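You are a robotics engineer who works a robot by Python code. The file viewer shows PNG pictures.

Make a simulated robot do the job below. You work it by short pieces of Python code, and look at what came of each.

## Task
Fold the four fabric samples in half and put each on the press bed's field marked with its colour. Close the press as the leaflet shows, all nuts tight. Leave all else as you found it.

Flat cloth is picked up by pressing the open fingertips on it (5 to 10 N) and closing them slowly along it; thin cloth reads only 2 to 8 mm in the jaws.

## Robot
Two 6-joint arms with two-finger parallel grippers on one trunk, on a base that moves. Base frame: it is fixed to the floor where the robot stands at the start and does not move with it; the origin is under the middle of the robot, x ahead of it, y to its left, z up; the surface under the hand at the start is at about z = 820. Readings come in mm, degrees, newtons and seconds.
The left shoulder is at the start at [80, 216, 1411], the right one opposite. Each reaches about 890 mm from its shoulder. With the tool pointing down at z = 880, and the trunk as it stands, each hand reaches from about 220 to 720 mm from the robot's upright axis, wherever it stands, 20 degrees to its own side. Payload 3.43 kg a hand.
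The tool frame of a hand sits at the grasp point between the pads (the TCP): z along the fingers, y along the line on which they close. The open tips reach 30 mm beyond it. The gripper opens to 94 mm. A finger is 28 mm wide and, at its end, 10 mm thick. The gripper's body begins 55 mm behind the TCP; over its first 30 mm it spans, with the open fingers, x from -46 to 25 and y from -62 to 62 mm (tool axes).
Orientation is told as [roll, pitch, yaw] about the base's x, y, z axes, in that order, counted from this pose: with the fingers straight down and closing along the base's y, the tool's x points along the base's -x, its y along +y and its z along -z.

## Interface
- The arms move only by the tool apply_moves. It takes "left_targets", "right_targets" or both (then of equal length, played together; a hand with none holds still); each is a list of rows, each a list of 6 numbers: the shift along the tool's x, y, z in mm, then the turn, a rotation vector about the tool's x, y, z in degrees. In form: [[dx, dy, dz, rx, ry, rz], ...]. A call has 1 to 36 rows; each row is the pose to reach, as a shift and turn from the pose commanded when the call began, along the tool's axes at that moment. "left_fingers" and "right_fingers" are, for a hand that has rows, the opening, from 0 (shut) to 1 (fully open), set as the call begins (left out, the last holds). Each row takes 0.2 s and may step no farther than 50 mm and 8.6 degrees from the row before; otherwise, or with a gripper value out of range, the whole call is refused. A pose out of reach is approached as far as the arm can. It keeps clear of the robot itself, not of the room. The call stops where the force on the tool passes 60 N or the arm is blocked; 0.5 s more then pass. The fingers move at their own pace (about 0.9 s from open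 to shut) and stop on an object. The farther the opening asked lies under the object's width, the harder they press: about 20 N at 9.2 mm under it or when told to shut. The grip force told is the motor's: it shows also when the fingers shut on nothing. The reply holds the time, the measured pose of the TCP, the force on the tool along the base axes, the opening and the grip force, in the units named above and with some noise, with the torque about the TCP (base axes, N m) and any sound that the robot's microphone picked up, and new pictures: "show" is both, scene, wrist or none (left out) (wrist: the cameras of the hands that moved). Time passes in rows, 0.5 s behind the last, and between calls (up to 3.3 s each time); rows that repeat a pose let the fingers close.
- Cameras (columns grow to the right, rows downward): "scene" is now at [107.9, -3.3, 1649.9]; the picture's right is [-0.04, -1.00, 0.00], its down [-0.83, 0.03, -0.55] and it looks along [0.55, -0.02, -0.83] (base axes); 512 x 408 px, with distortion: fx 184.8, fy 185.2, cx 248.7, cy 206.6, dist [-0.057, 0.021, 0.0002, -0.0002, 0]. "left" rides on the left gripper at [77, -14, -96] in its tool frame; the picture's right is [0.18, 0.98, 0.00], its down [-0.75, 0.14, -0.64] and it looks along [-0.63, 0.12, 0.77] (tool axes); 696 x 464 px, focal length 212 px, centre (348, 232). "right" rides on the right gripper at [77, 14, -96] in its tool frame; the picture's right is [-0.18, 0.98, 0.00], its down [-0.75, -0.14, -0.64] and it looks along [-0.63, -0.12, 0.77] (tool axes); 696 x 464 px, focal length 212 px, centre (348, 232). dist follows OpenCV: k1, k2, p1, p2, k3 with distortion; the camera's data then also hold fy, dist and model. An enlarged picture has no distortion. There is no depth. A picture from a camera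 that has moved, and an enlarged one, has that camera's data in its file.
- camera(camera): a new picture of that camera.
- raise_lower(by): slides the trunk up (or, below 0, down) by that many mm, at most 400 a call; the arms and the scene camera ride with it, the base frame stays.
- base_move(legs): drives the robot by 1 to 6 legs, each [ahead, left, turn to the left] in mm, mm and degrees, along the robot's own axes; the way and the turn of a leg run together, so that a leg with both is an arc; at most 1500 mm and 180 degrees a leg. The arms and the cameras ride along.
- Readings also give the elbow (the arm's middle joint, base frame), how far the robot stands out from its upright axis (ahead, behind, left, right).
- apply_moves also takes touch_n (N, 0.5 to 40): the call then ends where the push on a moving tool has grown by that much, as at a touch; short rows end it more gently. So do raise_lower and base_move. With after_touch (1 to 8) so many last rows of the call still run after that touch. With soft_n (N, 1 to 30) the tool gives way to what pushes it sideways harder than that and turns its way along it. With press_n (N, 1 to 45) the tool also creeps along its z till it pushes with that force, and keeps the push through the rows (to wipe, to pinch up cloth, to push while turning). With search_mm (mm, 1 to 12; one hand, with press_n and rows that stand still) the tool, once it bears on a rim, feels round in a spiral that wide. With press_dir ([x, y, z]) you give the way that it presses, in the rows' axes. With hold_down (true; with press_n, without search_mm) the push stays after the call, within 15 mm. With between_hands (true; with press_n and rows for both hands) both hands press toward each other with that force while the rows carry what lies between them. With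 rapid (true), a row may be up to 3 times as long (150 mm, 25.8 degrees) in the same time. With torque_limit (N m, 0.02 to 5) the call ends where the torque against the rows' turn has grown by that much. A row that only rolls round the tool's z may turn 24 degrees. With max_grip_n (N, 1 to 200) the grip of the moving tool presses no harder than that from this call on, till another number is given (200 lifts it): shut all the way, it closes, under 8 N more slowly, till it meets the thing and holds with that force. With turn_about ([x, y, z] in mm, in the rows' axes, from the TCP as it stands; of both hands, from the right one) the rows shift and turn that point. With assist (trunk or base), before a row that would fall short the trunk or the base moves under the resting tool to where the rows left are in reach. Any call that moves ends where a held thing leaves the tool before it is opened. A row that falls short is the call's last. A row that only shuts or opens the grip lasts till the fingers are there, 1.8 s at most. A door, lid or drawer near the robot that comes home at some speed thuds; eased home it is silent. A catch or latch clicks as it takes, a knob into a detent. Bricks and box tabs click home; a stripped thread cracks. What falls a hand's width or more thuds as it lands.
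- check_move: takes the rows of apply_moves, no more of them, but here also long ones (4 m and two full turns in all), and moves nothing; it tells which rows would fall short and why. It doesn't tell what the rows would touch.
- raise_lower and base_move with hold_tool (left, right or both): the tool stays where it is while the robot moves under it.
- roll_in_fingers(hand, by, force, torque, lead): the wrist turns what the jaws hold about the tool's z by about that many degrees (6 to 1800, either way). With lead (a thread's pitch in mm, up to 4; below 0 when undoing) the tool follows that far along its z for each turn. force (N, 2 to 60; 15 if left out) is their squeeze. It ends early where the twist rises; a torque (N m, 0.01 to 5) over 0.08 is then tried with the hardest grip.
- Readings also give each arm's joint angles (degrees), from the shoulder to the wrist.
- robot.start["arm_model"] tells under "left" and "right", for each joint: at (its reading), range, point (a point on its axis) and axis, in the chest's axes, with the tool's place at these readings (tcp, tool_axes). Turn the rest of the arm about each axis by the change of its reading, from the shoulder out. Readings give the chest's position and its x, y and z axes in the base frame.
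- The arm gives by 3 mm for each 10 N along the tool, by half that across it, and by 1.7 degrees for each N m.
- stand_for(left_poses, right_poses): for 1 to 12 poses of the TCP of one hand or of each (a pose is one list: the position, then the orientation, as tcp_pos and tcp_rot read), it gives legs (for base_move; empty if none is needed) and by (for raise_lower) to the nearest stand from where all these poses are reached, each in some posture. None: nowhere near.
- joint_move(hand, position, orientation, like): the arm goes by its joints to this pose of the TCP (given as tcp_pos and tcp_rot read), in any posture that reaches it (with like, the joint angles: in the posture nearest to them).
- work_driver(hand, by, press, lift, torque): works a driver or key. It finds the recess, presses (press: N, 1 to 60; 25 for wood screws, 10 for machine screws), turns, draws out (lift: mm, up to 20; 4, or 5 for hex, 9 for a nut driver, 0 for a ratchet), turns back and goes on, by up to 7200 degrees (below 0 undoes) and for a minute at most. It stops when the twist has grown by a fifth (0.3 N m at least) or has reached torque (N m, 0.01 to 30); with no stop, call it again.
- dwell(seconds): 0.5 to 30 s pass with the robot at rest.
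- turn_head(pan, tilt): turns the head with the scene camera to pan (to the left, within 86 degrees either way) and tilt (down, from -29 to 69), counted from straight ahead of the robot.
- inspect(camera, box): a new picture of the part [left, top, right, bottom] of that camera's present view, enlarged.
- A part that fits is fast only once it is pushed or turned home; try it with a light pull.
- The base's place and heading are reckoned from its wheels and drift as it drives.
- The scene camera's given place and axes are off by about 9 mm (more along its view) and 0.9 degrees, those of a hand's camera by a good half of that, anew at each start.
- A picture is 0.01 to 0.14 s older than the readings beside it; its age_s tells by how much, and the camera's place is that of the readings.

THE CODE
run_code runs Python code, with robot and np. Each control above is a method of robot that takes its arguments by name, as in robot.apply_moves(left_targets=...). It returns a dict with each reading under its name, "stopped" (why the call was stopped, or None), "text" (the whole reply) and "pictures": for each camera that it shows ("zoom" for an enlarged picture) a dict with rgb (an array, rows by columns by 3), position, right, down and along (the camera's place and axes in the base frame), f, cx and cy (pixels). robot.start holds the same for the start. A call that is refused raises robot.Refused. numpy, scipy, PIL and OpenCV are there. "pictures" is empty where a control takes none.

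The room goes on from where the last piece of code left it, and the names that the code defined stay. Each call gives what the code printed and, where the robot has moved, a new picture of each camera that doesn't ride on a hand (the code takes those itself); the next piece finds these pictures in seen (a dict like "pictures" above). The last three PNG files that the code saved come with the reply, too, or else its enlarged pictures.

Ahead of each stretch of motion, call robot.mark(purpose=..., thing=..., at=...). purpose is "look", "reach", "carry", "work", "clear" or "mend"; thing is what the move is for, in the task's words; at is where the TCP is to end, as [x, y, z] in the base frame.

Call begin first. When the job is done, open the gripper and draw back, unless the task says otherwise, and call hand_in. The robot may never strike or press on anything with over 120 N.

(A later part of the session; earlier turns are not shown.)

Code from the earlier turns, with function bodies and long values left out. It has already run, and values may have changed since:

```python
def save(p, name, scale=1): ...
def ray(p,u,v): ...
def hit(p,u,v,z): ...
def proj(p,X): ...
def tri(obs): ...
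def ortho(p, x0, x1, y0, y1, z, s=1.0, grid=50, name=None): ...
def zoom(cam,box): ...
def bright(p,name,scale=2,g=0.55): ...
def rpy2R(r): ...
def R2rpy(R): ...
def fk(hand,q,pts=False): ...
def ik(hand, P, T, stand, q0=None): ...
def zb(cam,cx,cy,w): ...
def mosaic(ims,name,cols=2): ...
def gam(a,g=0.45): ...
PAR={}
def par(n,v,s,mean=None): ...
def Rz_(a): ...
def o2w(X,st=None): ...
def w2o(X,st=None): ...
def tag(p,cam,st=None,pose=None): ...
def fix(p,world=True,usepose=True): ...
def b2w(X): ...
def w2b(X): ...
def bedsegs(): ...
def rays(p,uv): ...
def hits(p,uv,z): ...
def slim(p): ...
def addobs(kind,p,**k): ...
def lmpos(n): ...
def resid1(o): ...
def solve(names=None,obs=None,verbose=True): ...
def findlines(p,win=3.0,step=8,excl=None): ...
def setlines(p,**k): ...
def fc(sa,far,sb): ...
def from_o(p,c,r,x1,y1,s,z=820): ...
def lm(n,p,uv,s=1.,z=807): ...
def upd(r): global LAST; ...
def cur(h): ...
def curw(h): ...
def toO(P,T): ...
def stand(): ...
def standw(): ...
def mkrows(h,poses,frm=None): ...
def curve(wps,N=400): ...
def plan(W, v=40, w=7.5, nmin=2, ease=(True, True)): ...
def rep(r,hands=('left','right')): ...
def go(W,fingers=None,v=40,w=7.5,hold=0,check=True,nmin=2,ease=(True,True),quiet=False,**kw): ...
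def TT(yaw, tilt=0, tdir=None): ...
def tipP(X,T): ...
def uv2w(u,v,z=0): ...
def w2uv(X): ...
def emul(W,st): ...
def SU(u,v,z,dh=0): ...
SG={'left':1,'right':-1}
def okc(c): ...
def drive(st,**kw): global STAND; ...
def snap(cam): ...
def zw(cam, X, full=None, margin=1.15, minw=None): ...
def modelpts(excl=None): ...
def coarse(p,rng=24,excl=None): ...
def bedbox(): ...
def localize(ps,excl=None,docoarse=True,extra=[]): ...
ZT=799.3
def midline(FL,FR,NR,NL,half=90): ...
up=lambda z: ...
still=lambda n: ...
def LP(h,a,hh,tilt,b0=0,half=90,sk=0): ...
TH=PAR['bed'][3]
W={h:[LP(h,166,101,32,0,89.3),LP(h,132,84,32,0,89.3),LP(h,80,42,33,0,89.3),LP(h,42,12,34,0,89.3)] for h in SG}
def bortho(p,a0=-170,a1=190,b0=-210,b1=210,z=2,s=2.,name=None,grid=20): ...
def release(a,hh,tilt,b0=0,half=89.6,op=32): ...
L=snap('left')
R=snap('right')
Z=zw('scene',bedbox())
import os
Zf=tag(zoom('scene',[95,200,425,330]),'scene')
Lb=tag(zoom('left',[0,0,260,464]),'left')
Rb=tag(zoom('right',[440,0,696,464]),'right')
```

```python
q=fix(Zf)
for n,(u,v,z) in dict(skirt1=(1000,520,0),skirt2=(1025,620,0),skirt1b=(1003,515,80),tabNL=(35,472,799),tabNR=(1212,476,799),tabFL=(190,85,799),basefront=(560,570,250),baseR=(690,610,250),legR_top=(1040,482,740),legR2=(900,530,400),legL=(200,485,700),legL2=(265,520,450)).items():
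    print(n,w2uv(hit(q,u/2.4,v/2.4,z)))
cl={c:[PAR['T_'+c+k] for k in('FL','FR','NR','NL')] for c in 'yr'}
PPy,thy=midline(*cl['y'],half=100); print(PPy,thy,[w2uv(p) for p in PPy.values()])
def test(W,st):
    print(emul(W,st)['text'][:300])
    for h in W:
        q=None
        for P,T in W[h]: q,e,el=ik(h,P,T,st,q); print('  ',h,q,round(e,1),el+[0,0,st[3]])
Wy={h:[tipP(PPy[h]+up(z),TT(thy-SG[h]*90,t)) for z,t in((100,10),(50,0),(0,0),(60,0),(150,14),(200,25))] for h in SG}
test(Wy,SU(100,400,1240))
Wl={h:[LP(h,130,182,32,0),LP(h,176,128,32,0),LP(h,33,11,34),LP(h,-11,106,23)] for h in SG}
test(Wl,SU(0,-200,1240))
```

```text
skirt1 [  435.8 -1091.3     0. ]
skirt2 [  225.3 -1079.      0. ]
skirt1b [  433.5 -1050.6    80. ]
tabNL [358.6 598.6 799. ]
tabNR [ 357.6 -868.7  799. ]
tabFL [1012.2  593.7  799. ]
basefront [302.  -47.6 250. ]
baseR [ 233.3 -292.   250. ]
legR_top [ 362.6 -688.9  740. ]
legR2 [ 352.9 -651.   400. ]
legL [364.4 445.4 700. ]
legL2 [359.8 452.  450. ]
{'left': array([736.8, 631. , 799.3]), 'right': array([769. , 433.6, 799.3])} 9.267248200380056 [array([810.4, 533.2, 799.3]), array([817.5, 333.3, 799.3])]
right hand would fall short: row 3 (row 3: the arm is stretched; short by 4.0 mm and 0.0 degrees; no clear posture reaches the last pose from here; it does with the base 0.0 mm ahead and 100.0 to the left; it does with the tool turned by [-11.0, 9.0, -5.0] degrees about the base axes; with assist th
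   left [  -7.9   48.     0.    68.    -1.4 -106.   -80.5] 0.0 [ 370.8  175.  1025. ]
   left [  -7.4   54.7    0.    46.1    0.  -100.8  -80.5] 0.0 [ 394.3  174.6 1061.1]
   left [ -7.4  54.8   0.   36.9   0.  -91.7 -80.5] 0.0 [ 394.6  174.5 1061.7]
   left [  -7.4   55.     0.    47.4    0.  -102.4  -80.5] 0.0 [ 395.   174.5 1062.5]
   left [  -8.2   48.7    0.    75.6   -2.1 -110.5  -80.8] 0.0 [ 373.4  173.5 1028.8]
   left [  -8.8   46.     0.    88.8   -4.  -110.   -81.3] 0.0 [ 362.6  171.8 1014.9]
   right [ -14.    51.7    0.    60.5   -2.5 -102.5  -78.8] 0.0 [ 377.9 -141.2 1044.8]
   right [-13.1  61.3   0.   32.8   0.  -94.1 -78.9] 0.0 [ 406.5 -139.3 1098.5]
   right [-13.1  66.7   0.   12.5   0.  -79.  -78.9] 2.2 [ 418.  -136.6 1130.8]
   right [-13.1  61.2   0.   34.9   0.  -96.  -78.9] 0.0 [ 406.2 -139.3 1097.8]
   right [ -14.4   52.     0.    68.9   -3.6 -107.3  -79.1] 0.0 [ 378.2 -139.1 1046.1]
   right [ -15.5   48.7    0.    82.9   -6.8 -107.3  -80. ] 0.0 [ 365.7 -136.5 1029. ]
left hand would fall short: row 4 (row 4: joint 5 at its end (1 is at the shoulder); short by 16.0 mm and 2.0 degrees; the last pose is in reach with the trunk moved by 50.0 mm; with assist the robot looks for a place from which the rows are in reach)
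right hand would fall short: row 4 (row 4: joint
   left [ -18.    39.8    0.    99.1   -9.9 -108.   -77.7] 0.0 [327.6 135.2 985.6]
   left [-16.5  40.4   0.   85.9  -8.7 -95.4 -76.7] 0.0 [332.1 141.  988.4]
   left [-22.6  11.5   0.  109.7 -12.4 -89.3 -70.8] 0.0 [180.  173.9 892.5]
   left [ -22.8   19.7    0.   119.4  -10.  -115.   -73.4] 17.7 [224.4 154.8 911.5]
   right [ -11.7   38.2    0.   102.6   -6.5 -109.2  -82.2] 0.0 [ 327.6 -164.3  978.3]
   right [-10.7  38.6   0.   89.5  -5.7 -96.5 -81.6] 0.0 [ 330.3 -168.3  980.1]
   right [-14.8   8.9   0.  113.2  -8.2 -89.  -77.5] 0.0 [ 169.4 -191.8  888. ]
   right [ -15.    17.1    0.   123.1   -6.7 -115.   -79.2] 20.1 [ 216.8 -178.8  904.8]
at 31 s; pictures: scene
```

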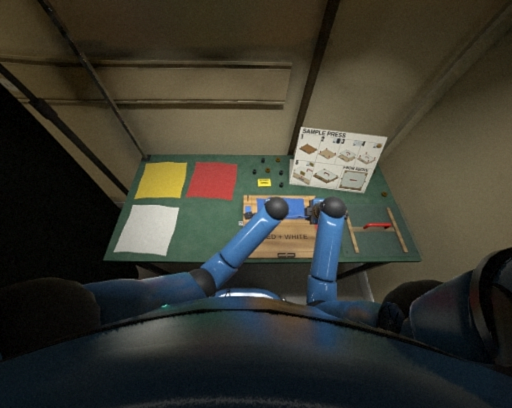

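```python
def lift(by,**kw):
    r=upd(robot.raise_lower(by=float(by),**kw)); rep(r); print('chest',r['chest position']); return r
robot.mark(purpose='reach',thing='yellow fabric sample',at=list(map(float,w2o(PPy['left']+up(30)))))
r=drive(SU(105,433,1411))
S=snap('scene'); Zs=zw('scene',bedbox(),S); Zc=zw('scene',[[620,80,800],[950,100,800],[880,700,800],[600,660,800]],S)
exblue=lambda x: x[0]>0 and abs(x[1])<140
localize([Zs],excl=exblue)
ortho(fix(Zc),580,960,80,720,801,1.6,name='a.png'); bortho(Zs,name='b.png')
```

```text
STOPPED: stopped in leg 1: the robot was blocked (the scanner: something stands in the base's way); the commanded pose is now the measured one
left w [522.9 386.  953. ] [ 23.3   0.2 -82.8] F [0.9, -1.2, -1.0] M [0.11, -0.08, 0.18] width 32.5 grip 0.1 q [-46.0, 14.3, 0.0, 95.6, -16.7, -93.2, -47.3]
right w [545.7 208.5 953.9] [-22.9   0.2  97.1] F [-0.8, 0.7, -1.0] M [-0.21, -0.16, 0.1] width 32.1 grip 0.1 q [11.1, -4.8, 0.0, 119.0, 4.1, -91.6, -100.2]
  > stops so far: 1
  > stopped in leg 1: the robot was blocked (the scanner: something stands in the base's way); the commanded pose is now the measured one
stand [  50.1  425.1    7.1 1410.7] uv [103.2 415.4   0. ] out [500.0, 380.0, 370.0, 380.0] [48.0, 426.1, 7.3]
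coarse (np.float64(51.20440076098652), np.int64(-1), np.int64(-2), np.float64(0.0))
lines [127] stand [1.36, 2.09, 0.01] rms [0.11]
at 38 s; pictures: scene, a.png, b.png
```

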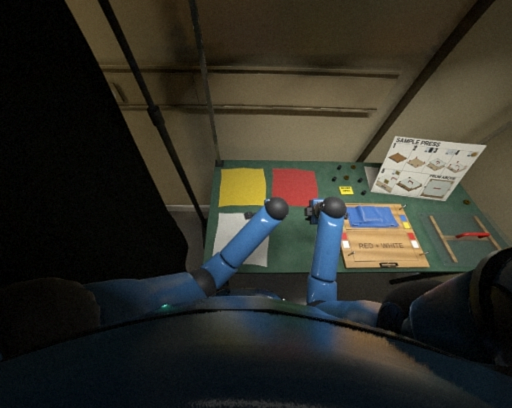

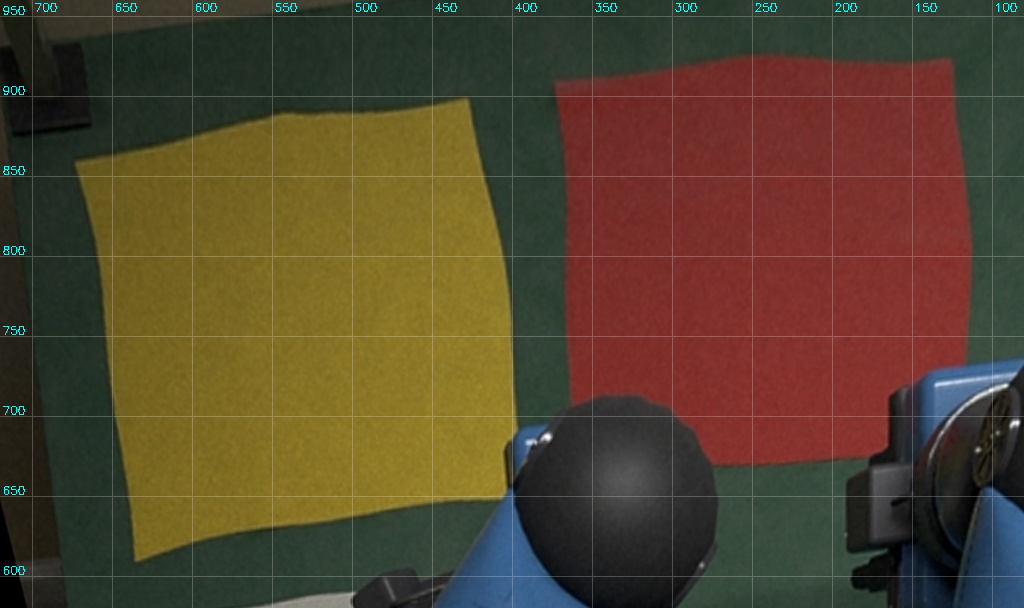

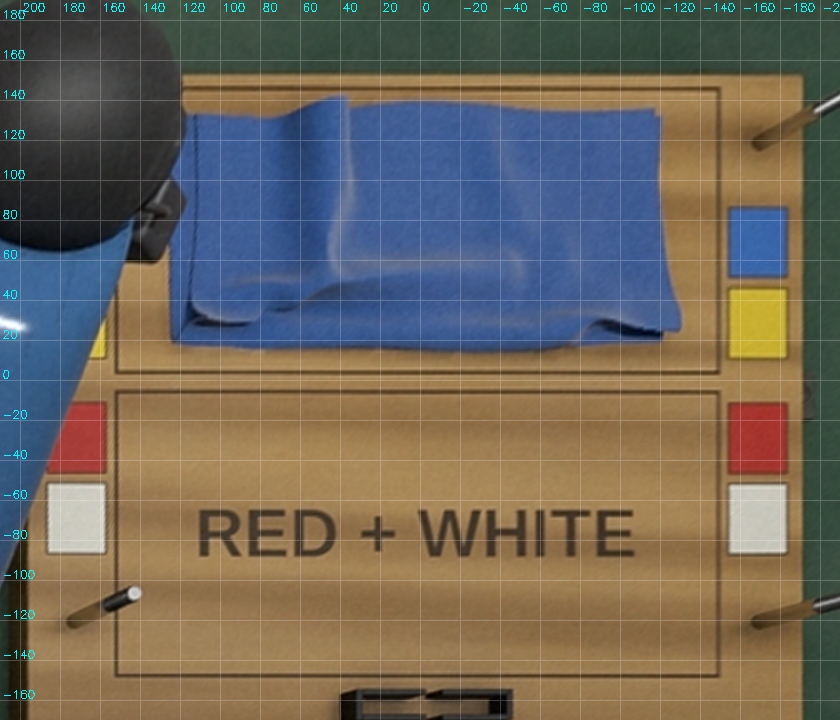

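```python
s=standw(); test(Wy,(s[0],s[1],s[2],1215))
dz=s[3]-1215
W={h:[tipP(PPy[h]+up(55+dz),TT(thy-SG[h]*90))] for h in SG}
r=go(W,fingers={'left':48,'right':48},v=45)
r=lift(-dz)
L=snap('left');R=snap('right')
mosaic([gam(L['rgb'],.7),gam(R['rgb'],.7)],'a.png')
mosaic([ortho(fix(p),580,940,340,720,ZT+1.5,1.8) for p in (L,R)],'b.png')
```

```text
every row is in reach
   left [  -9.5   49.2    0.    70.3   -1.8 -109.7  -79.1] 0.0 [ 374.1  166.2 1006.4]
   left [  -8.9   54.7    0.    50.6    0.  -105.3  -78.9] 0.0 [ 393.1  166.4 1036.2]
   left [ -8.9  53.6   0.   43.8   0.  -97.4 -78.9] 0.0 [ 389.6  167.  1030. ]
   left [  -8.9   55.1    0.    51.5    0.  -106.7  -78.9] 0.0 [ 394.4  166.2 1038.5]
   left [  -9.8   50.4    0.    77.1   -2.6 -113.8  -79.4] 0.0 [ 378.3  164.  1013. ]
   left [ -10.6   48.3    0.    89.6   -4.9 -113.2  -80.2] 0.0 [ 369.7  161.4 1001.6]
   right [ -12.6   51.7    0.    65.3   -2.3 -107.2  -80.3] 0.0 [ 379.5 -148.3 1019.6]
   right [ -11.9   58.5    0.    42.9    0.  -101.5  -80.3] 0.0 [ 401.  -148.  1057.5]
   right [-11.9  58.4   0.   34.2   0.  -92.6 -80.3] 0.0 [ 400.7 -148.1 1056.8]
   right [ -11.9   58.8    0.    44.1    0.  -103.   -80.3] 0.0 [ 401.8 -147.9 1059.2]
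   right [ -13.    52.6    0.    72.5   -3.3 -111.5  -80.7] 0.0 [ 382.2 -145.8 1024.7]
   right [ -14.    50.1    0.    85.6   -6.2 -111.2  -81.7] 0.0 [ 372.4 -142.7 1011. ]
left w [ 736.4  631.5 1080.8] [  0.    0.  -80.9] F [0.8, -0.6, -1.1] M [0.15, 0.1, -0.07] width 48.5 grip 0.1 q [-8.9, 54.8, 0.0, 51.5, 0.0, -106.3, -79.2]
right w [ 768.7  433.4 1079.7] [ 0.   0.  99.4] F [-2.5, 0.5, -0.2] M [-0.3, -0.31, -0.12] width 48.3 grip 0.1 q [-11.9, 58.5, 0.0, 43.8, 0.0, -102.4, -80.4]
  > left joints allow a turn about the tool's z of: [90.0, -250.0]
  > right joints allow a turn about the tool's z of: [250.0, -90.0]
  > stops so far: 1
left w [736.5 630.8 885.2] [  0.    0.  -80.9] F [-0.4, 0.9, 0.0] M [0.02, 0.0, -0.06] width 48.5 grip 0.1 q [-9.0, 54.8, 0.0, 51.5, 0.0, -106.3, -79.1]
right w [768.8 433.6 885.2] [-0.1  0.  99.4] F [-0.9, 0.1, 0.4] M [-0.2, -0.05, 0.11] width 48.3 grip 0.1 q [-11.9, 58.5, 0.0, 44.1, 0.0, -102.5, -80.4]
  > stops so far: 1
chest [50.0, 425.1, 1215.0]
at 43 s; pictures: scene, a.png, b.png
```

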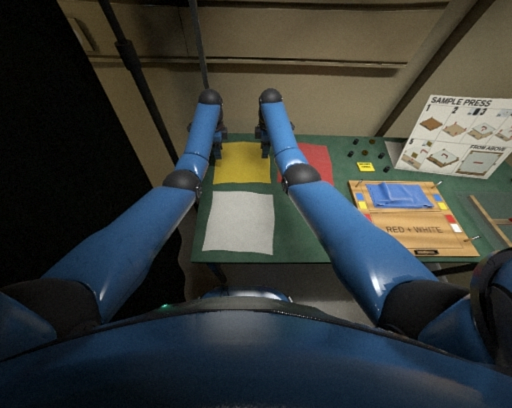

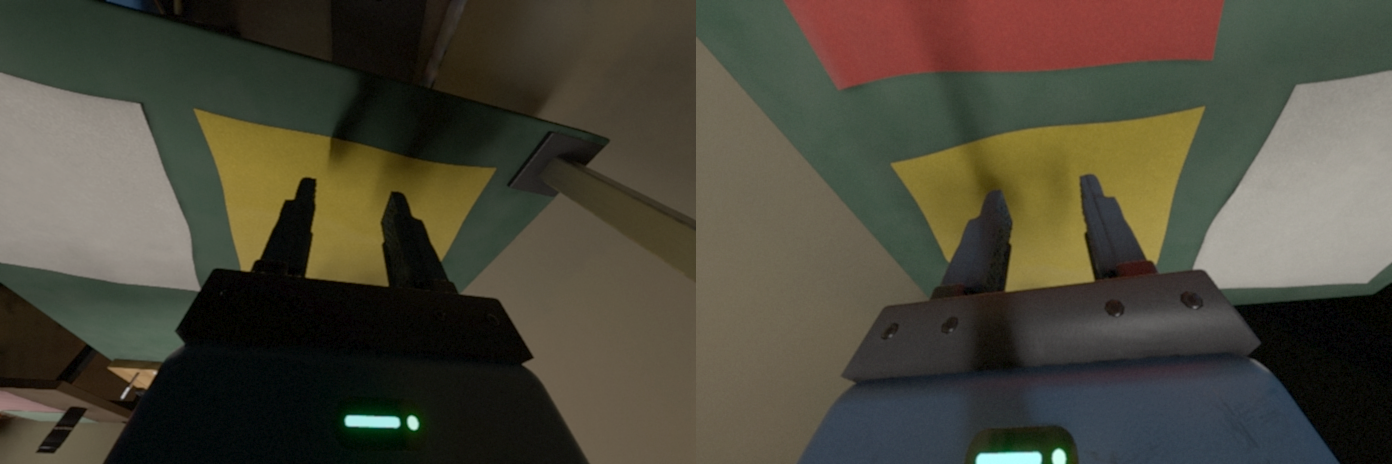

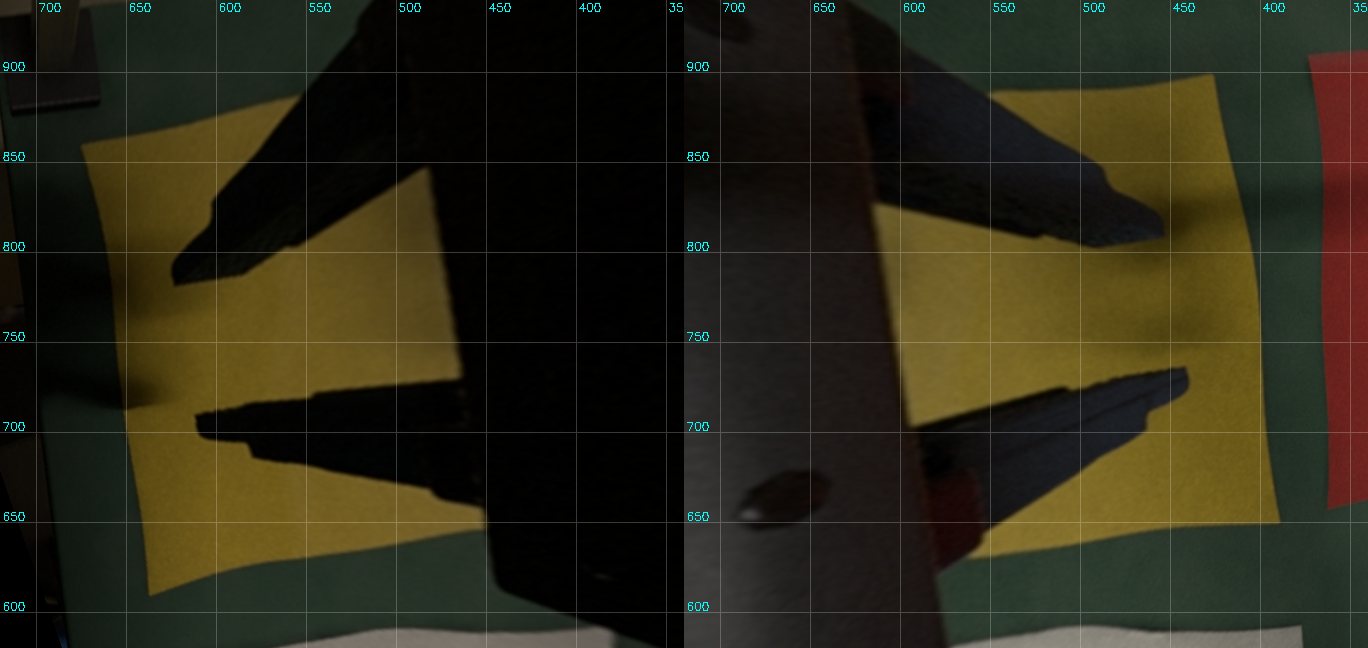

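```python
def pinch(PP,th,name):
    robot.mark(purpose='work',thing=name+' fabric sample: pinch its middle line',at=list(map(float,w2o(PP['left']+up(30)))))
    r=go({h:[tipP(PP[h]+up(4),TT(th-SG[h]*90))] for h in SG},v=30,quiet=True)
    r=upd(robot.apply_moves(left_targets=still(3),right_targets=still(3),press_n=7)); rep(r)
    r=upd(robot.apply_moves(left_targets=still(6),right_targets=still(6),left_fingers=0,right_fingers=0,press_n=7,max_grip_n=20)); rep(r)
    return r
PP,th=midline([859.4,674.4],[898.9,425.6],[649.4,388.9],[609.4,637.2],half=100)
for h in PP: PP[h]+=[1.3,-2.5,0]
r=pinch(PP,th,'yellow')
L=snap('left');R=snap('right')
mosaic([gam(L['rgb'],.7),gam(R['rgb'],.7)],'a.png')
Z=zw('scene',[[620,380,800],[900,420,800],[860,680,800],[600,640,800]]); save(Z,'b.png',1.6)
```

```text
left w [739.6 628.7 831.6] [  0.2   0.1 -80.9] F [0.1, 1.5, 7.2] M [0.04, 0.05, 0.02] width 48.3 grip 0.0 q [-9.2, 54.6, 0.0, 42.2, -0.1, -96.7, -78.9]
right w [770.8 430.3 830.6] [-0.1  0.1 98.9] F [-0.9, 0.6, 6.1] M [-0.16, -0.01, 0.0] width 48.3 grip 0.1 q [-11.5, 58.9, 0.0, 33.3, -0.1, -92.2, -80.2]
  > left joints allow a turn about the tool's z of: [90.0, -250.0]
  > right joints allow a turn about the tool's z of: [250.0, -90.0]
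  > stops so far: 1
left w [740.2 628.1 832. ] [  0.3  -0.2 -80.9] F [2.7, 0.7, 5.0] M [0.1, -0.04, 0.04] width 6.0 grip 5.3 q [-9.1, 54.7, 0.0, 41.9, 0.1, -96.4, -78.8]
right w [770.  430.8 830.6] [-0.1  0.  99. ] F [-2.4, 1.3, 7.9] M [-0.18, -0.04, 0.03] width 3.9 grip 7.4 q [-11.6, 58.7, 0.0, 33.7, 0.0, -92.3, -80.4]
  > left joints allow a turn about the tool's z of: [90.0, -250.0]
  > right joints allow a turn about the tool's z of: [250.0, -90.0]
  > stops so far: 1
at 51 s; pictures: scene, a.png, b.png
```

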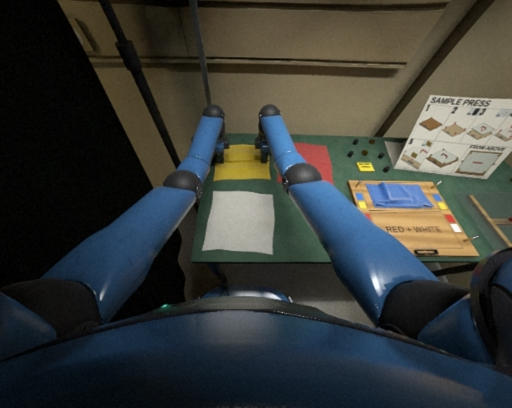

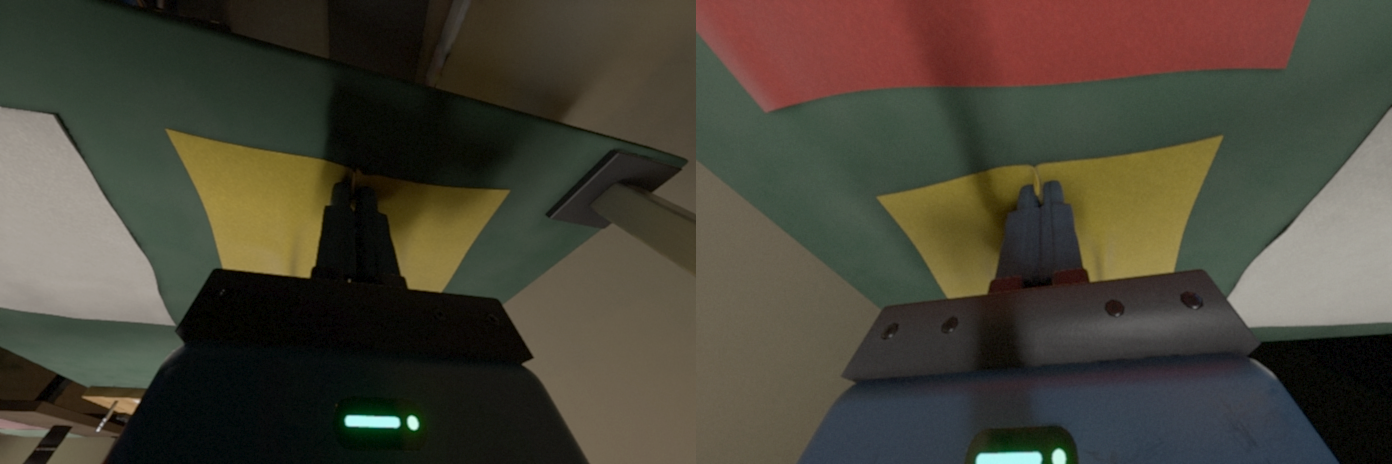

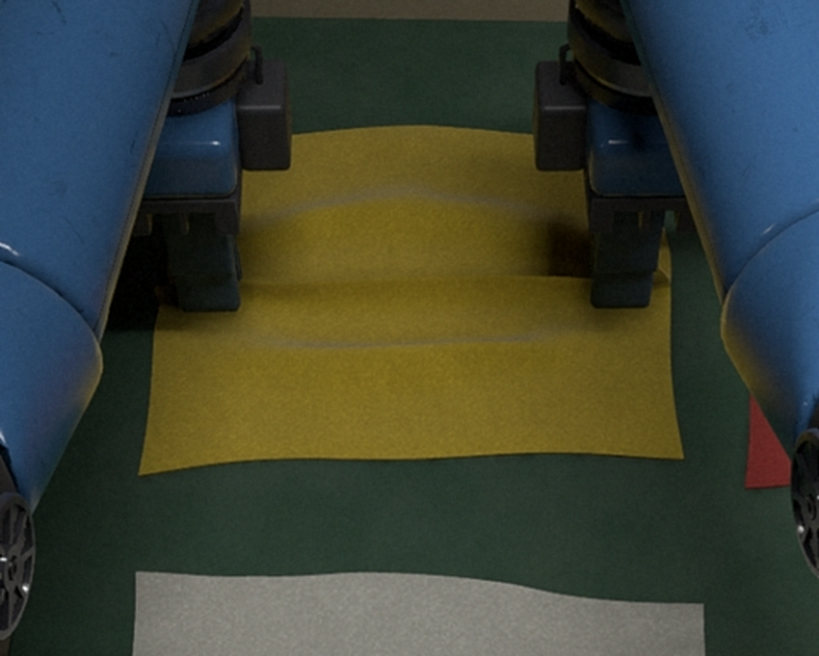

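```python
for h,p,uvs in (('left',L,[(165,128),(511,189)]),('right',R,[(876-696,197),(1223-696,135)])):
    P,T=curw(h); print(h,[ (T.T@(hit(fix(p),u,v,ZT+1.5)-P)) for u,v in uvs])
Wl={h:[LP(h,176,182,32,0,100),LP(h,176,128,32,0,100),LP(h,33,16,34,0,100),LP(h,-5,80,34,0,100),LP(h,20,110,30,0,100)] for h in SG}
test(Wl,SU(-25,-215,1215))
HALF=np.linalg.norm((curw('left')[0]-curw('right')[0])[:2])/2; print('half',HALF)
robot.mark(purpose='work',thing='yellow fabric sample: lift so that it folds in half',at=list(map(float,w2o(PP['left']+up(230)))))
cc=(PP['left']+PP['right'])/2
def HP(h,c,th,z,tilt,half): return tipP(c+Rz_(th)@np.array([0,SG[h]*half,z]),TT(th-SG[h]*90,tilt,th))
W={h:[HP(h,cc,th,60,0,HALF-.3),HP(h,cc,th,130,12,HALF-.5),HP(h,cc,TH,204,28,HALF-.5)] for h in SG}
r=go(W,v=26)
L=snap('left');R=snap('right')
mosaic([gam(L['rgb'],.7),gam(R['rgb'],.7)],'a.png')
Z=zw('scene',[cc+[0,170,60],cc+[0,-170,60],cc+[0,170,230],cc+[0,-170,230]]); save(Z,'b.png',1.6)
```

```text
left [array([  28.9, -110.5,   30.5]), array([ 28.5, 105.9,  31.7])]
right [array([  23.6, -107.5,   30. ]), array([ 23.3, 104.5,  29.6])]
every row is in reach
   left [ -13.3   50.     0.    83.1   -7.1 -101.7  -80.1] 0.0 [ 373.2  146.3 1010.8]
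   left [-13.3  45.1   0.   81.9  -7.  -95.6 -79.4] 0.0 [354.8 150.7 985.4]
   left [-18.1  15.7   0.  109.7 -10.  -92.7 -75.3] 0.0 [207.1 174.1 876.5]
   left [ -19.8   17.     0.   121.9  -11.4 -106.2  -76.6] 0.0 [212.9 167.6 879.5]
   left [ -18.    25.8    0.   116.4   -9.7 -113.1  -78.1] 0.0 [261.4 156.6 905. ]
   right [ -10.7   49.3    0.    84.6   -5.8 -102.4  -82.1] 0.0 [ 373.4 -160.  1007.1]
   right [-10.7  44.3   0.   83.5  -5.7 -96.2 -81.5] 0.0 [ 354.3 -163.6  981.7]
   right [-14.6  14.7   0.  111.2  -8.1 -92.8 -78.2] 0.0 [ 203.5 -183.3  874.2]
   right [ -16.1   16.     0.   123.4   -9.3 -106.3  -79.2] 0.0 [ 210.1 -177.9  877.2]
   right [ -14.6   25.     0.   117.9   -7.9 -113.5  -80.4] 0.0 [ 260.2 -168.6  902.4]
half 99.76889545344285
left w [ 729.1  624.8 1025.7] [ 27.9   0.4 -82.6] F [-0.2, -0.4, 0.5] M [0.02, -0.17, -0.13] width 3.1 grip 20.2 q [-11.4, 47.3, 0.0, 90.7, -6.1, -110.5, -82.0]
right w [ 755.7  428.5 1025.4] [-27.7   0.1  97.1] F [-0.7, 2.7, -0.6] M [-0.53, -0.29, -0.3] width 2.7 grip 4.6 q [-13.9, 48.3, 0.0, 88.5, -7.0, -109.7, -80.0]
  > left joints allow a turn about the tool's z of: [90.0, -250.0]
  > right joints allow a turn about the tool's z of: [250.0, -90.0]
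  > stops so far: 1
at 54 s; pictures: scene, a.png, b.png
```

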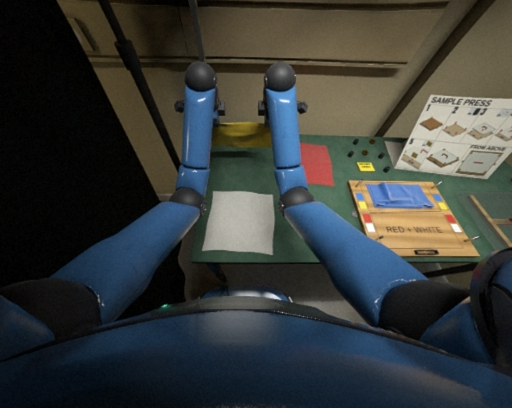

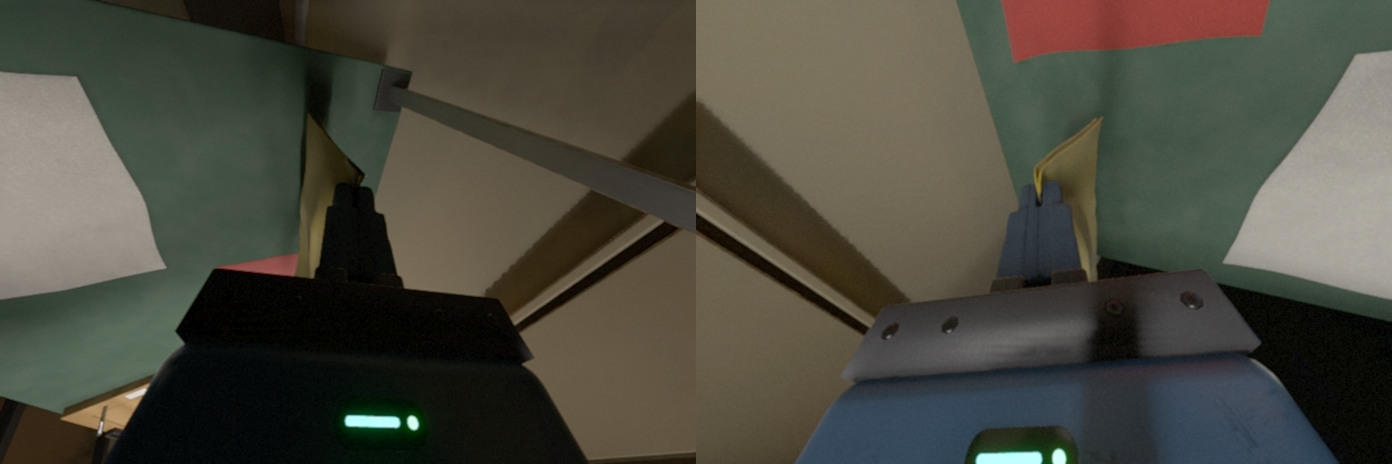

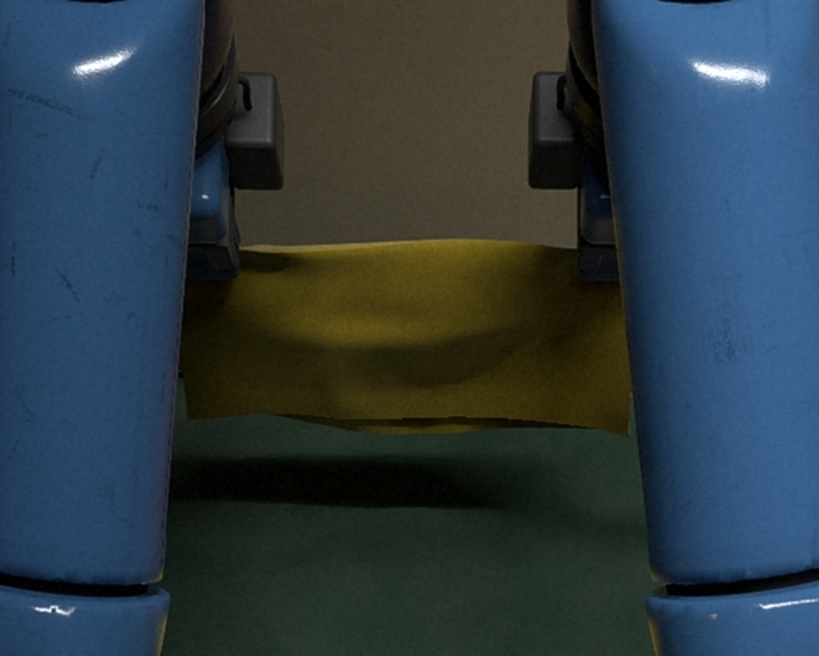

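```python
robot.mark(purpose='carry',thing='yellow fabric sample to the BLUE + YELLOW field',at=list(map(float,w2o(LP('left',33,16,34,0,100)[0]))))
r=drive(SU(-25,-218,1215))
S=snap('scene'); Zs=zw('scene',bedbox(),S); L=snap('left');R=snap('right')
localize([Zs,L,R],excl=exblue)
mosaic([gam(L['rgb'],.7),gam(R['rgb'],.7)],'a.png'); bortho(Zs,name='b.png')
print([w2b(curw(h)[0]+30*curw(h)[1][:,2]) for h in SG])
```

```text
STOPPED: stopped in leg 1: the robot was blocked (the scanner: something stands in the base's way); the commanded pose is now the measured one
left w [ 685.2   75.8 1025. ] [ 27.7   0.2 -83.5] F [0.0, -2.0, -0.5] M [0.3, -0.26, 0.04] width 3.1 grip 20.2 q [-11.3, 47.3, 0.0, 90.4, -5.9, -110.5, -81.9]
right w [ 708.4 -121.3 1025.2] [-27.6   0.1  96.3] F [-1.6, 0.9, -0.4] M [-0.21, -0.22, 0.02] width 2.7 grip 5.4 q [-13.9, 48.3, 0.0, 88.4, -6.9, -109.7, -80.0]
  > stops so far: 2
  > stopped in leg 1: the robot was blocked (the scanner: something stands in the base's way); the commanded pose is now the measured one
stand [   4.4 -112.3    6.3 1215. ] uv [  -9.8 -111.9    0. ] out [720.0, 400.0, 360.0, 370.0] [2.4, -113.6, 6.2]
coarse (np.float64(44.5984348130776), np.int64(-4), np.int64(-3), np.float64(0.0))
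lines [111, 55, 25] stand [4.5, 4.07, 0.29] rms [0.23, 0.37, 0.47]
[array([159.5, 218.7, 178.8]), array([158.6,  20.1, 179. ])]
at 62 s; pictures: scene, a.png, b.png
```

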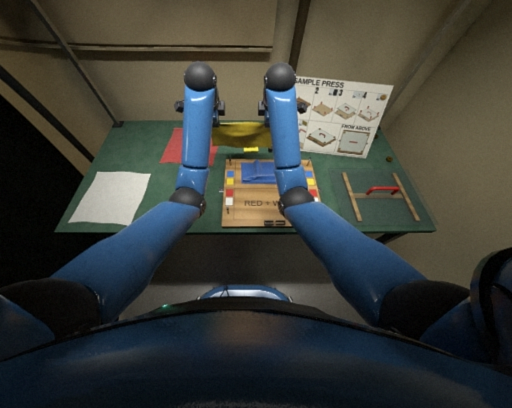

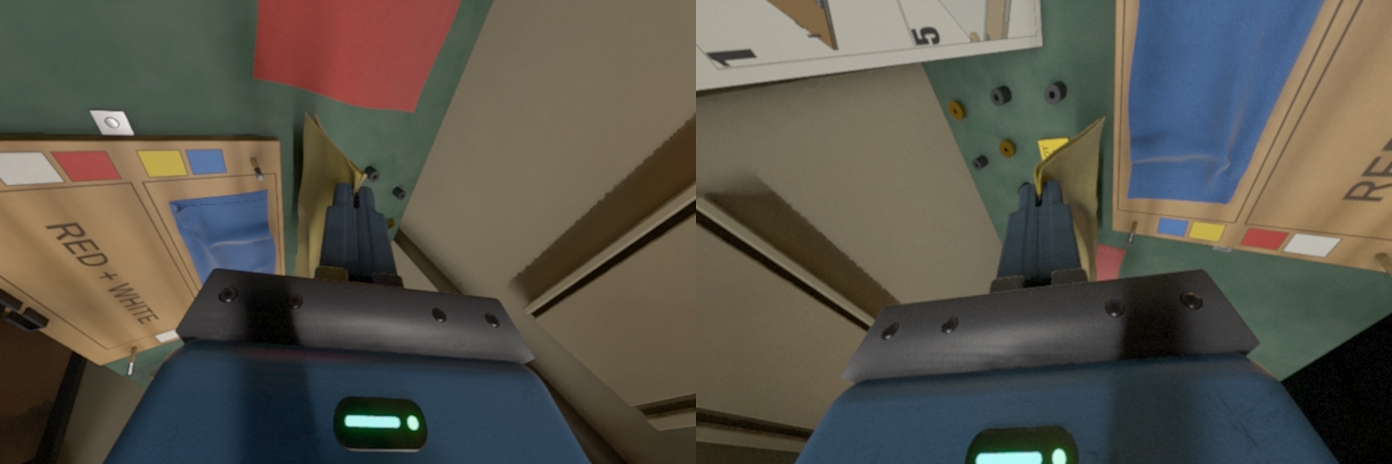

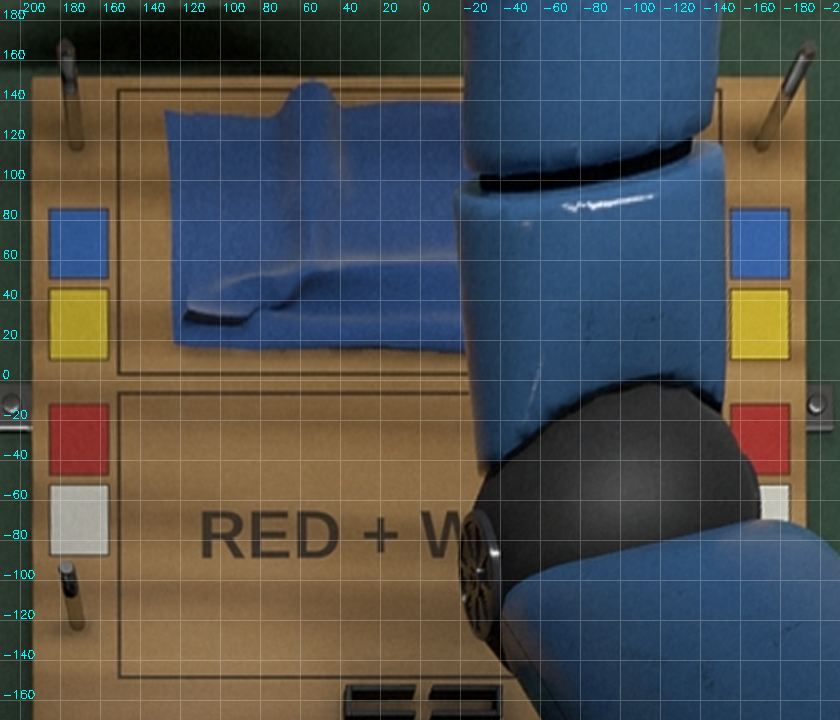

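```python
HALF=99.3
Wl={h:[LP(h,176,178,32,0,HALF),LP(h,176,128,32,0,HALF),LP(h,33,16,34,0,HALF),LP(h,5,60,34,0,HALF),LP(h,0,85,34,0,HALF),LP(h,30,110,32,0,HALF)] for h in SG}
test(Wl,standw())
print(sorted(os.listdir('pics'))[:60])
Zq=tag(zoom('scene',[300,230,512,400]),'scene'); bright(Zq,'a.png',1.8,.45)
```

```text
every row is in reach
   left [ -23.1   51.3    0.    79.5  -12.5 -100.8  -71.9] 0.0 [ 361.2   95.7 1017.6]
   left [-23.1  46.8   0.   78.3 -12.4 -95.3 -70.7] 0.0 [346.2 102.1 994.4]
   left [-31.   19.    0.  104.7 -17.1 -93.8 -64.1] 0.0 [211.  136.8 884.7]
   left [ -33.    19.5    0.   113.3  -18.6 -102.8  -65.3] 0.0 [210.4 130.7 886. ]
   left [ -33.4   21.5    0.   115.7  -19.1 -107.1  -66.5] 0.0 [219.2 123.6 891.5]
   left [ -30.7   28.3    0.   110.6  -17.1 -110.   -68.6] 0.0 [255.5 111.1 913.8]
   right [  -1.    45.7    0.    91.7   -0.2 -105.4  -89.8] 0.0 [ 364.7 -210.8  988.4]
   right [ -1.   40.7   0.   90.6  -0.2 -99.4 -89.8] 0.0 [ 344.2 -211.1  964.9]
   right [ -1.1  10.7   0.  117.   -0.2 -93.6 -89.7] 0.0 [ 183.  -213.6  865.9]
   right [  -1.1   11.1    0.   126.    -0.3 -103.2  -89.7] 0.0 [ 186.  -213.5  866.9]
   right [  -1.1   13.5    0.   128.7   -0.3 -108.2  -89.7] 0.0 [ 200.1 -213.2  871.4]
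   right [  -1.1   21.5    0.   123.1   -0.2 -112.6  -89.7] 0.0 [ 246.8 -212.4  891.6]
['000_left.json', '000_left.png', '000_right.json', '000_right.png', '000_scene.json', '000_scene.png', '001_scene.json', '001_scene.png', '002_zoom.json', '002_zoom.png', '003_zoom.json', '003_zoom.png', '004_zoom.json', '004_zoom.png', '005_zoom.json', '005_zoom.png', '006_zoom.json', '006_zoom.png', '007_zoom.json', '007_zoom.png', '008_zoom.json', '008_zoom.png', '009_left.json', '009_left.png', '010_right.json', '010_right.png', '011_scene.json', '011_scene.png', '012_zoom.json', '012_zoom.png', '013_zoom.json', '013_zoom.png', '014_zoom.json', '014_zoom.png', '015_zoom.json', '015_zoom.png', '016_zoom.json', '016_zoom.png', '024_scene.json', '024_scene.png', '025_scene.json', '025_scene.png', '026_zoom.json', '026_zoom.png', '027_scene.json', '027_scene.png', '028_zoom.json', '028_zoom.png', '029_zoom.json', '029_zoom.png', '030_zoom.json', '030_zoom.png', '031_zoom.json', '031_zoom.png', '032_zoom.json', '032_zoom.png', '033_zoom.json', '033_zoom.png', '034_zoom.json', '034_zoom.png']
at 62 s; pictures: scene, a.png
```

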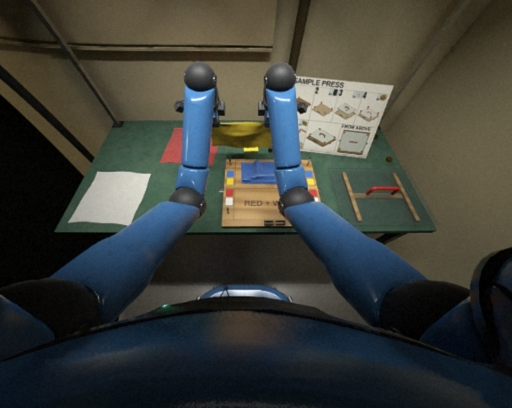

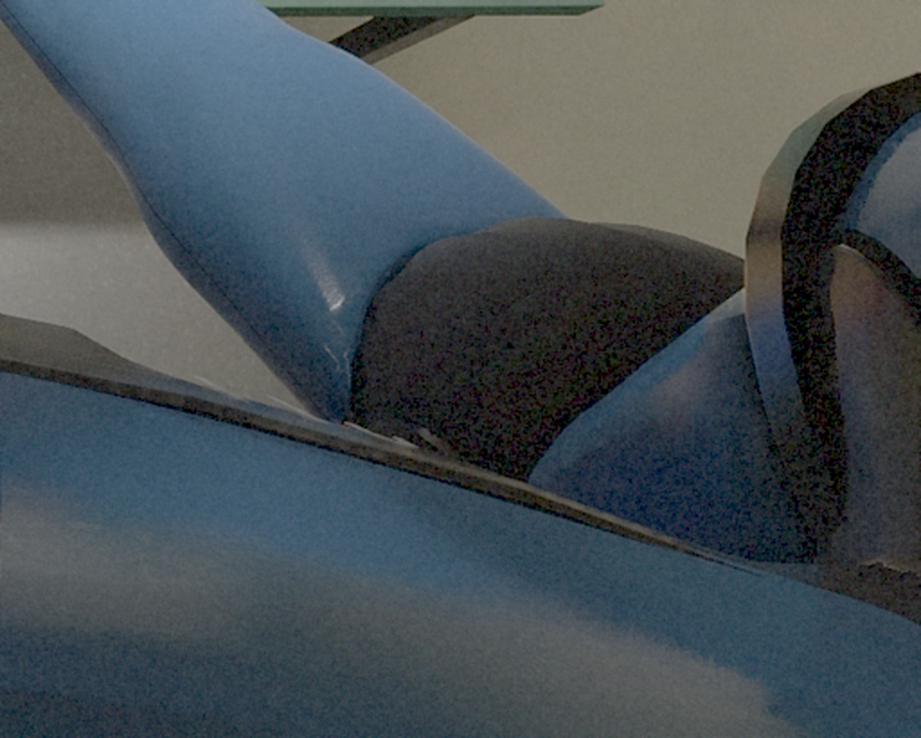

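```python
W={h:[LP(h,158,176,32,40,HALF),LP(h,154,135,32,2,HALF)] for h in SG}
r=go(W,v=30,ease=(True,False),quiet=True)
W={h:[LP(h,148,105,32,2,HALF),LP(h,122,86,32,2,HALF),LP(h,75,47,33,2,HALF),LP(h,33,18,34,2,HALF)] for h in SG}
r=go(W,v=16)
L=snap('left');R=snap('right')
mosaic([gam(L['rgb'],.7),gam(R['rgb'],.7)],'a.png')
Z=zw('scene',bedbox()); bortho(Z,name='b.png',z=5)
mosaic([bortho(L,-20,180,-20,200,z=5,s=3),bortho(R,-20,180,-200,20,z=5,s=3)],'c.png')
```

```text
left w [574.4 -55.5 862.6] [ 34.3  -0.2 -82.5] F [0.2, -1.9, -1.2] M [0.25, -0.36, 0.28] width 3.1 grip 20.1 q [-30.9, 19.0, 0.0, 105.2, -17.2, -93.9, -63.9]
right w [ 599.1 -252.1  863. ] [-34.2  -0.1  97.2] F [-0.8, 2.2, 1.5] M [-0.48, 0.1, -0.07] width 2.7 grip 5.1 q [-1.3, 10.7, 0.0, 117.4, -0.3, -93.9, -89.4]
  > left joints allow a turn about the tool's z of: [100.0, -230.0]
  > right joints allow a turn about the tool's z of: [260.0, -80.0]
  > stops so far: 2
at 67 s; pictures: scene, a.png, b.png, c.png
```

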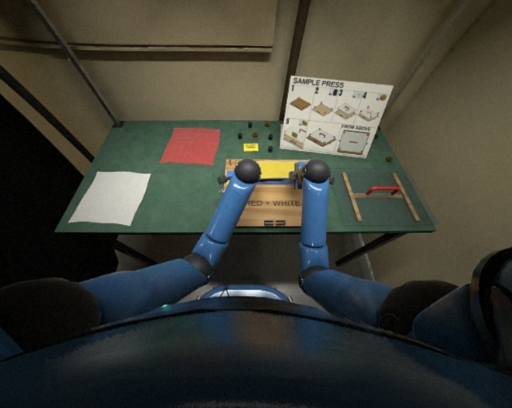

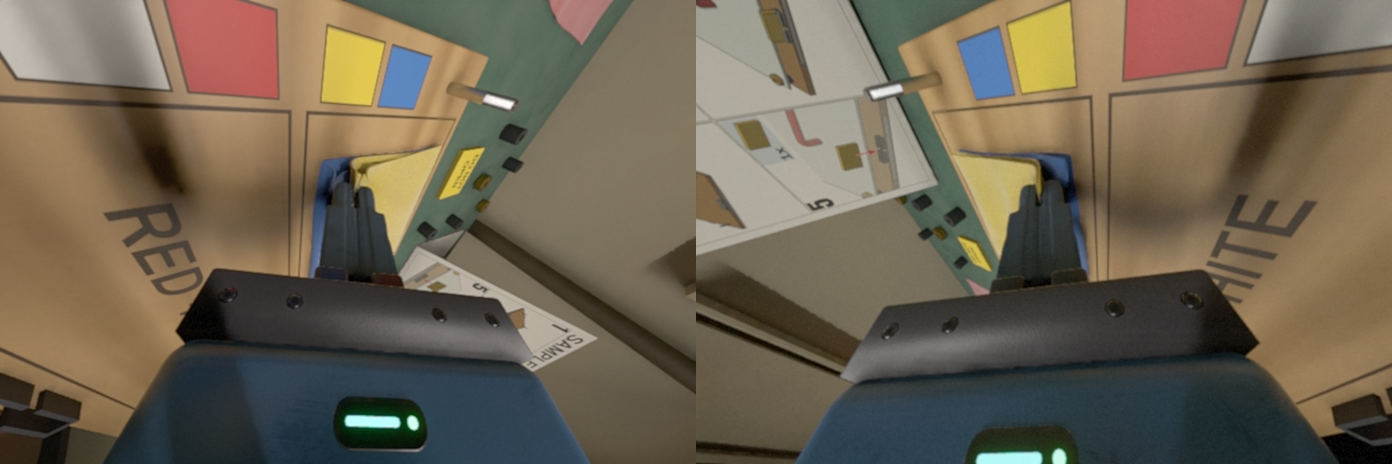

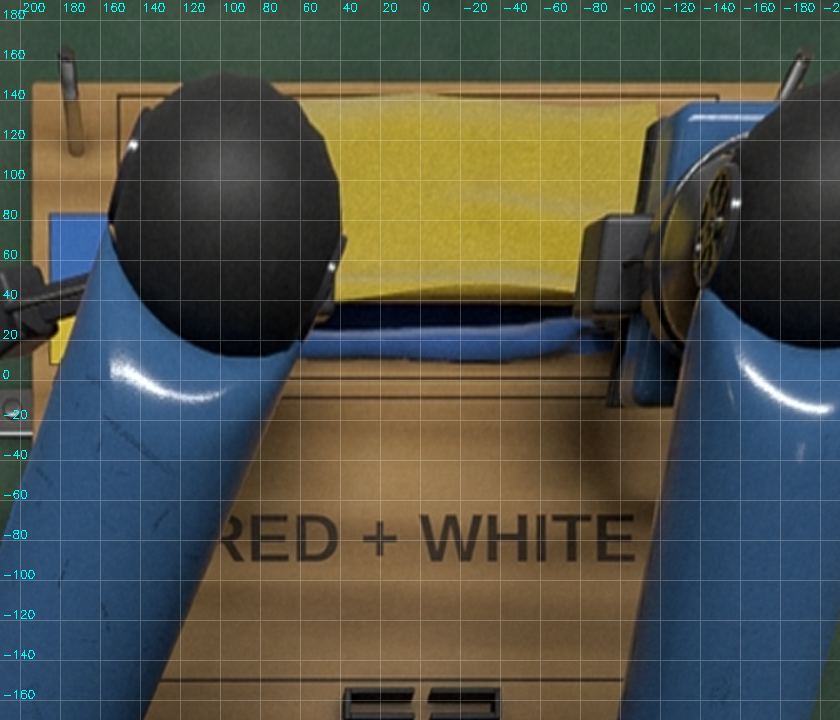

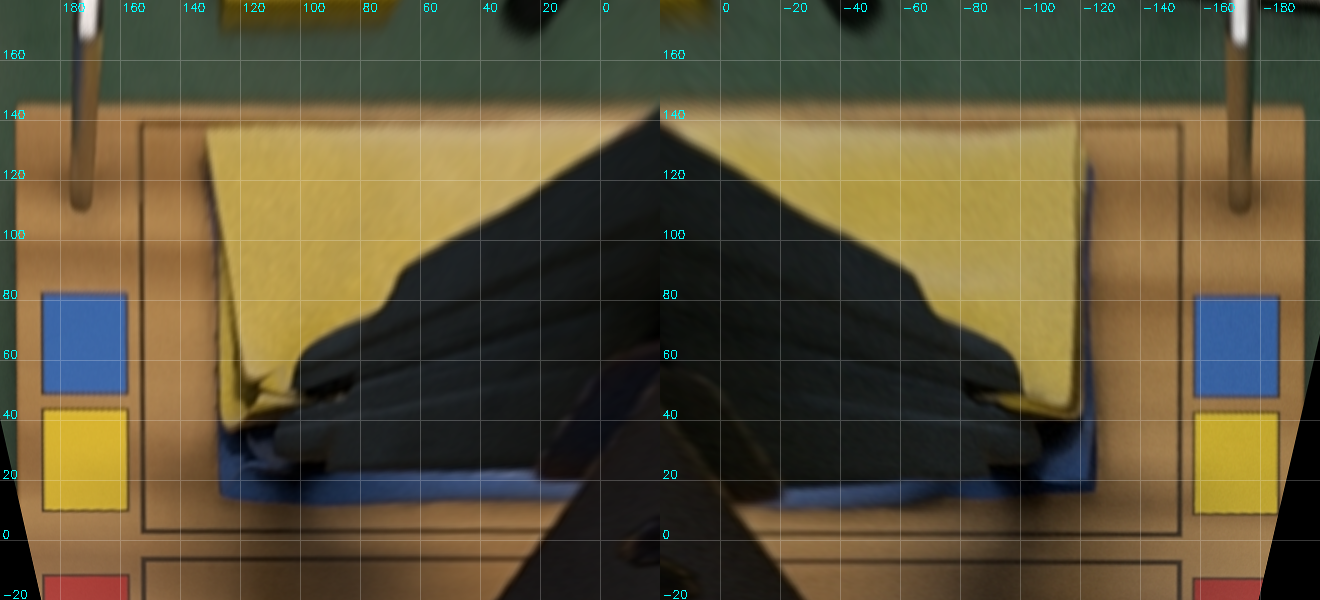

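```python
def release(a,hh,tilt,b0,half,then,op=34):
    A={}
    for h in SG:
        ps=[LP(h,a,hh+2,tilt,b0,half),LP(h,a-1,hh+5,tilt,b0,half),LP(h,a-3,hh+7,tilt,b0,half),LP(h,a-8,hh+10,tilt,b0,half),LP(h,a-17,hh+18,tilt,b0,half),LP(h,a-27,hh+34,tilt,b0,half),LP(h,a-30,hh+58,tilt,b0,half)]
        A[h+'_targets']=mkrows(h,ps); A[h+'_fingers']=op/94
    c=robot.check_move(**{k:v for k,v in A.items() if 'targets' in k}); assert okc(c),c['text']
    r=upd(robot.apply_moves(**A)); return r
cl['r']=[PAR['T_r'+k] for k in('FL','FR','NR','NL')]
PPr,thr=midline(*cl['r'],half=100); print(PPr,thr,[w2uv(p) for p in PPr.values()])
stR=SU(105,w2uv((PPr['left']+PPr['right'])/2)[1],1215)
def rel(pose,frm,to):
    dR=Rz_(to[2]-frm[2]); return (dR@(pose[0]-np.array([frm[0],frm[1],frm[3]]))+np.array([to[0],to[1],to[3]]),dR@pose[1])
robot.mark(purpose='clear',thing='yellow fabric sample',at=list(map(float,w2o(LP('left',3,76,34,2,HALF)[0]))))
r=release(33,18,34,2,HALF,None)
robot.mark(purpose='reach',thing='red fabric sample',at=list(map(float,w2o(PPr['left']+up(30)))))
W={h:[LP(h,50,100,26,30,HALF),rel(tipP(PPr[h]+up(105),TT(thr-SG[h]*90,0)),stR,standw())] for h in SG}
r=go(W,fingers={'left':48,'right':48},v=40)
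L=snap('left');R=snap('right')
mosaic([gam(L['rgb'],.7),gam(R['rgb'],.7)],'a.png')
Z=zw('scene',bedbox()); bortho(Z,name='b.png',z=5)
```

```text
{'left': array([784. , 345.4, 799.3]), 'right': array([795.4, 145.7, 799.3])} 3.259019913278408 [array([821.3, 243.9, 799.3]), array([807.4,  44.4, 799.3])]
right hand would fall short: row 3, 4, 5, 6, 7, 8 (row 3: joint 5 at its end (1 is at the shoulder); short by 6.0 mm and 1.0 degrees; another posture of the arm reaches the last pose; with assist the robot looks for a place from which the rows are in reach)
Traceback (most recent call last):
  File "code30", line 18, in <module>
    r=go(W,fingers={'left':48,'right':48},v=40)
  File "code11", line 57, in go
    if not okc(c): print(c['text']); raise RuntimeError('check failed')
                                     ^^^^^^^^^^^^^^^^^^^^^^^^^^^^^^^^^^
RuntimeError: check failed
at 69 s; pictures: scene
```

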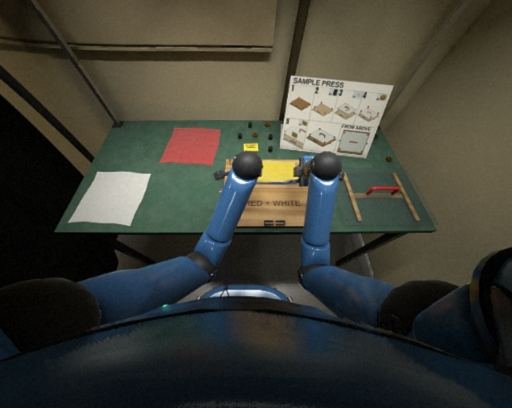

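```python
L=snap('left');R=snap('right')
mosaic([bortho(L,-20,180,-20,200,z=5,s=3),bortho(R,-20,180,-200,20,z=5,s=3)],'c.png')
W={h:[LP(h,70,86,29,45,HALF),rel(tipP(PPr[h]+up(102),TT(thr-SG[h]*90,8)),stR,standw())] for h in SG}
r=go(W,fingers={'left':48,'right':48},v=40)
L=snap('left');R=snap('right')
mosaic([gam(L['rgb'],.7),gam(R['rgb'],.7)],'a.png')
Z=zw('scene',bedbox()); bortho(Z,name='b.png',z=5)
```

```text
left w [704.3  68.3 931.7] [  8.1   0.3 -87.2] F [-0.3, -0.8, 1.8] M [0.24, -0.1, 0.06] width 47.9 grip 0.0 q [-10.7, 53.4, 0.0, 62.8, -1.3, -108.1, -83.6]
right w [ 713.8 -132.5  931.5] [-8.  -0.7 92.9] F [-1.4, -1.0, -0.3] M [-0.13, -0.21, 0.14] width 47.8 grip 0.0 q [-11.1, 51.0, 0.0, 67.6, -1.5, -110.6, -75.9]
  > left joints allow a turn about the tool's z of: [80.0, -250.0]
  > right joints allow a turn about the tool's z of: [240.0, -90.0]
  > stops so far: 2
at 71 s; pictures: scene, c.png, a.png, b.png
```

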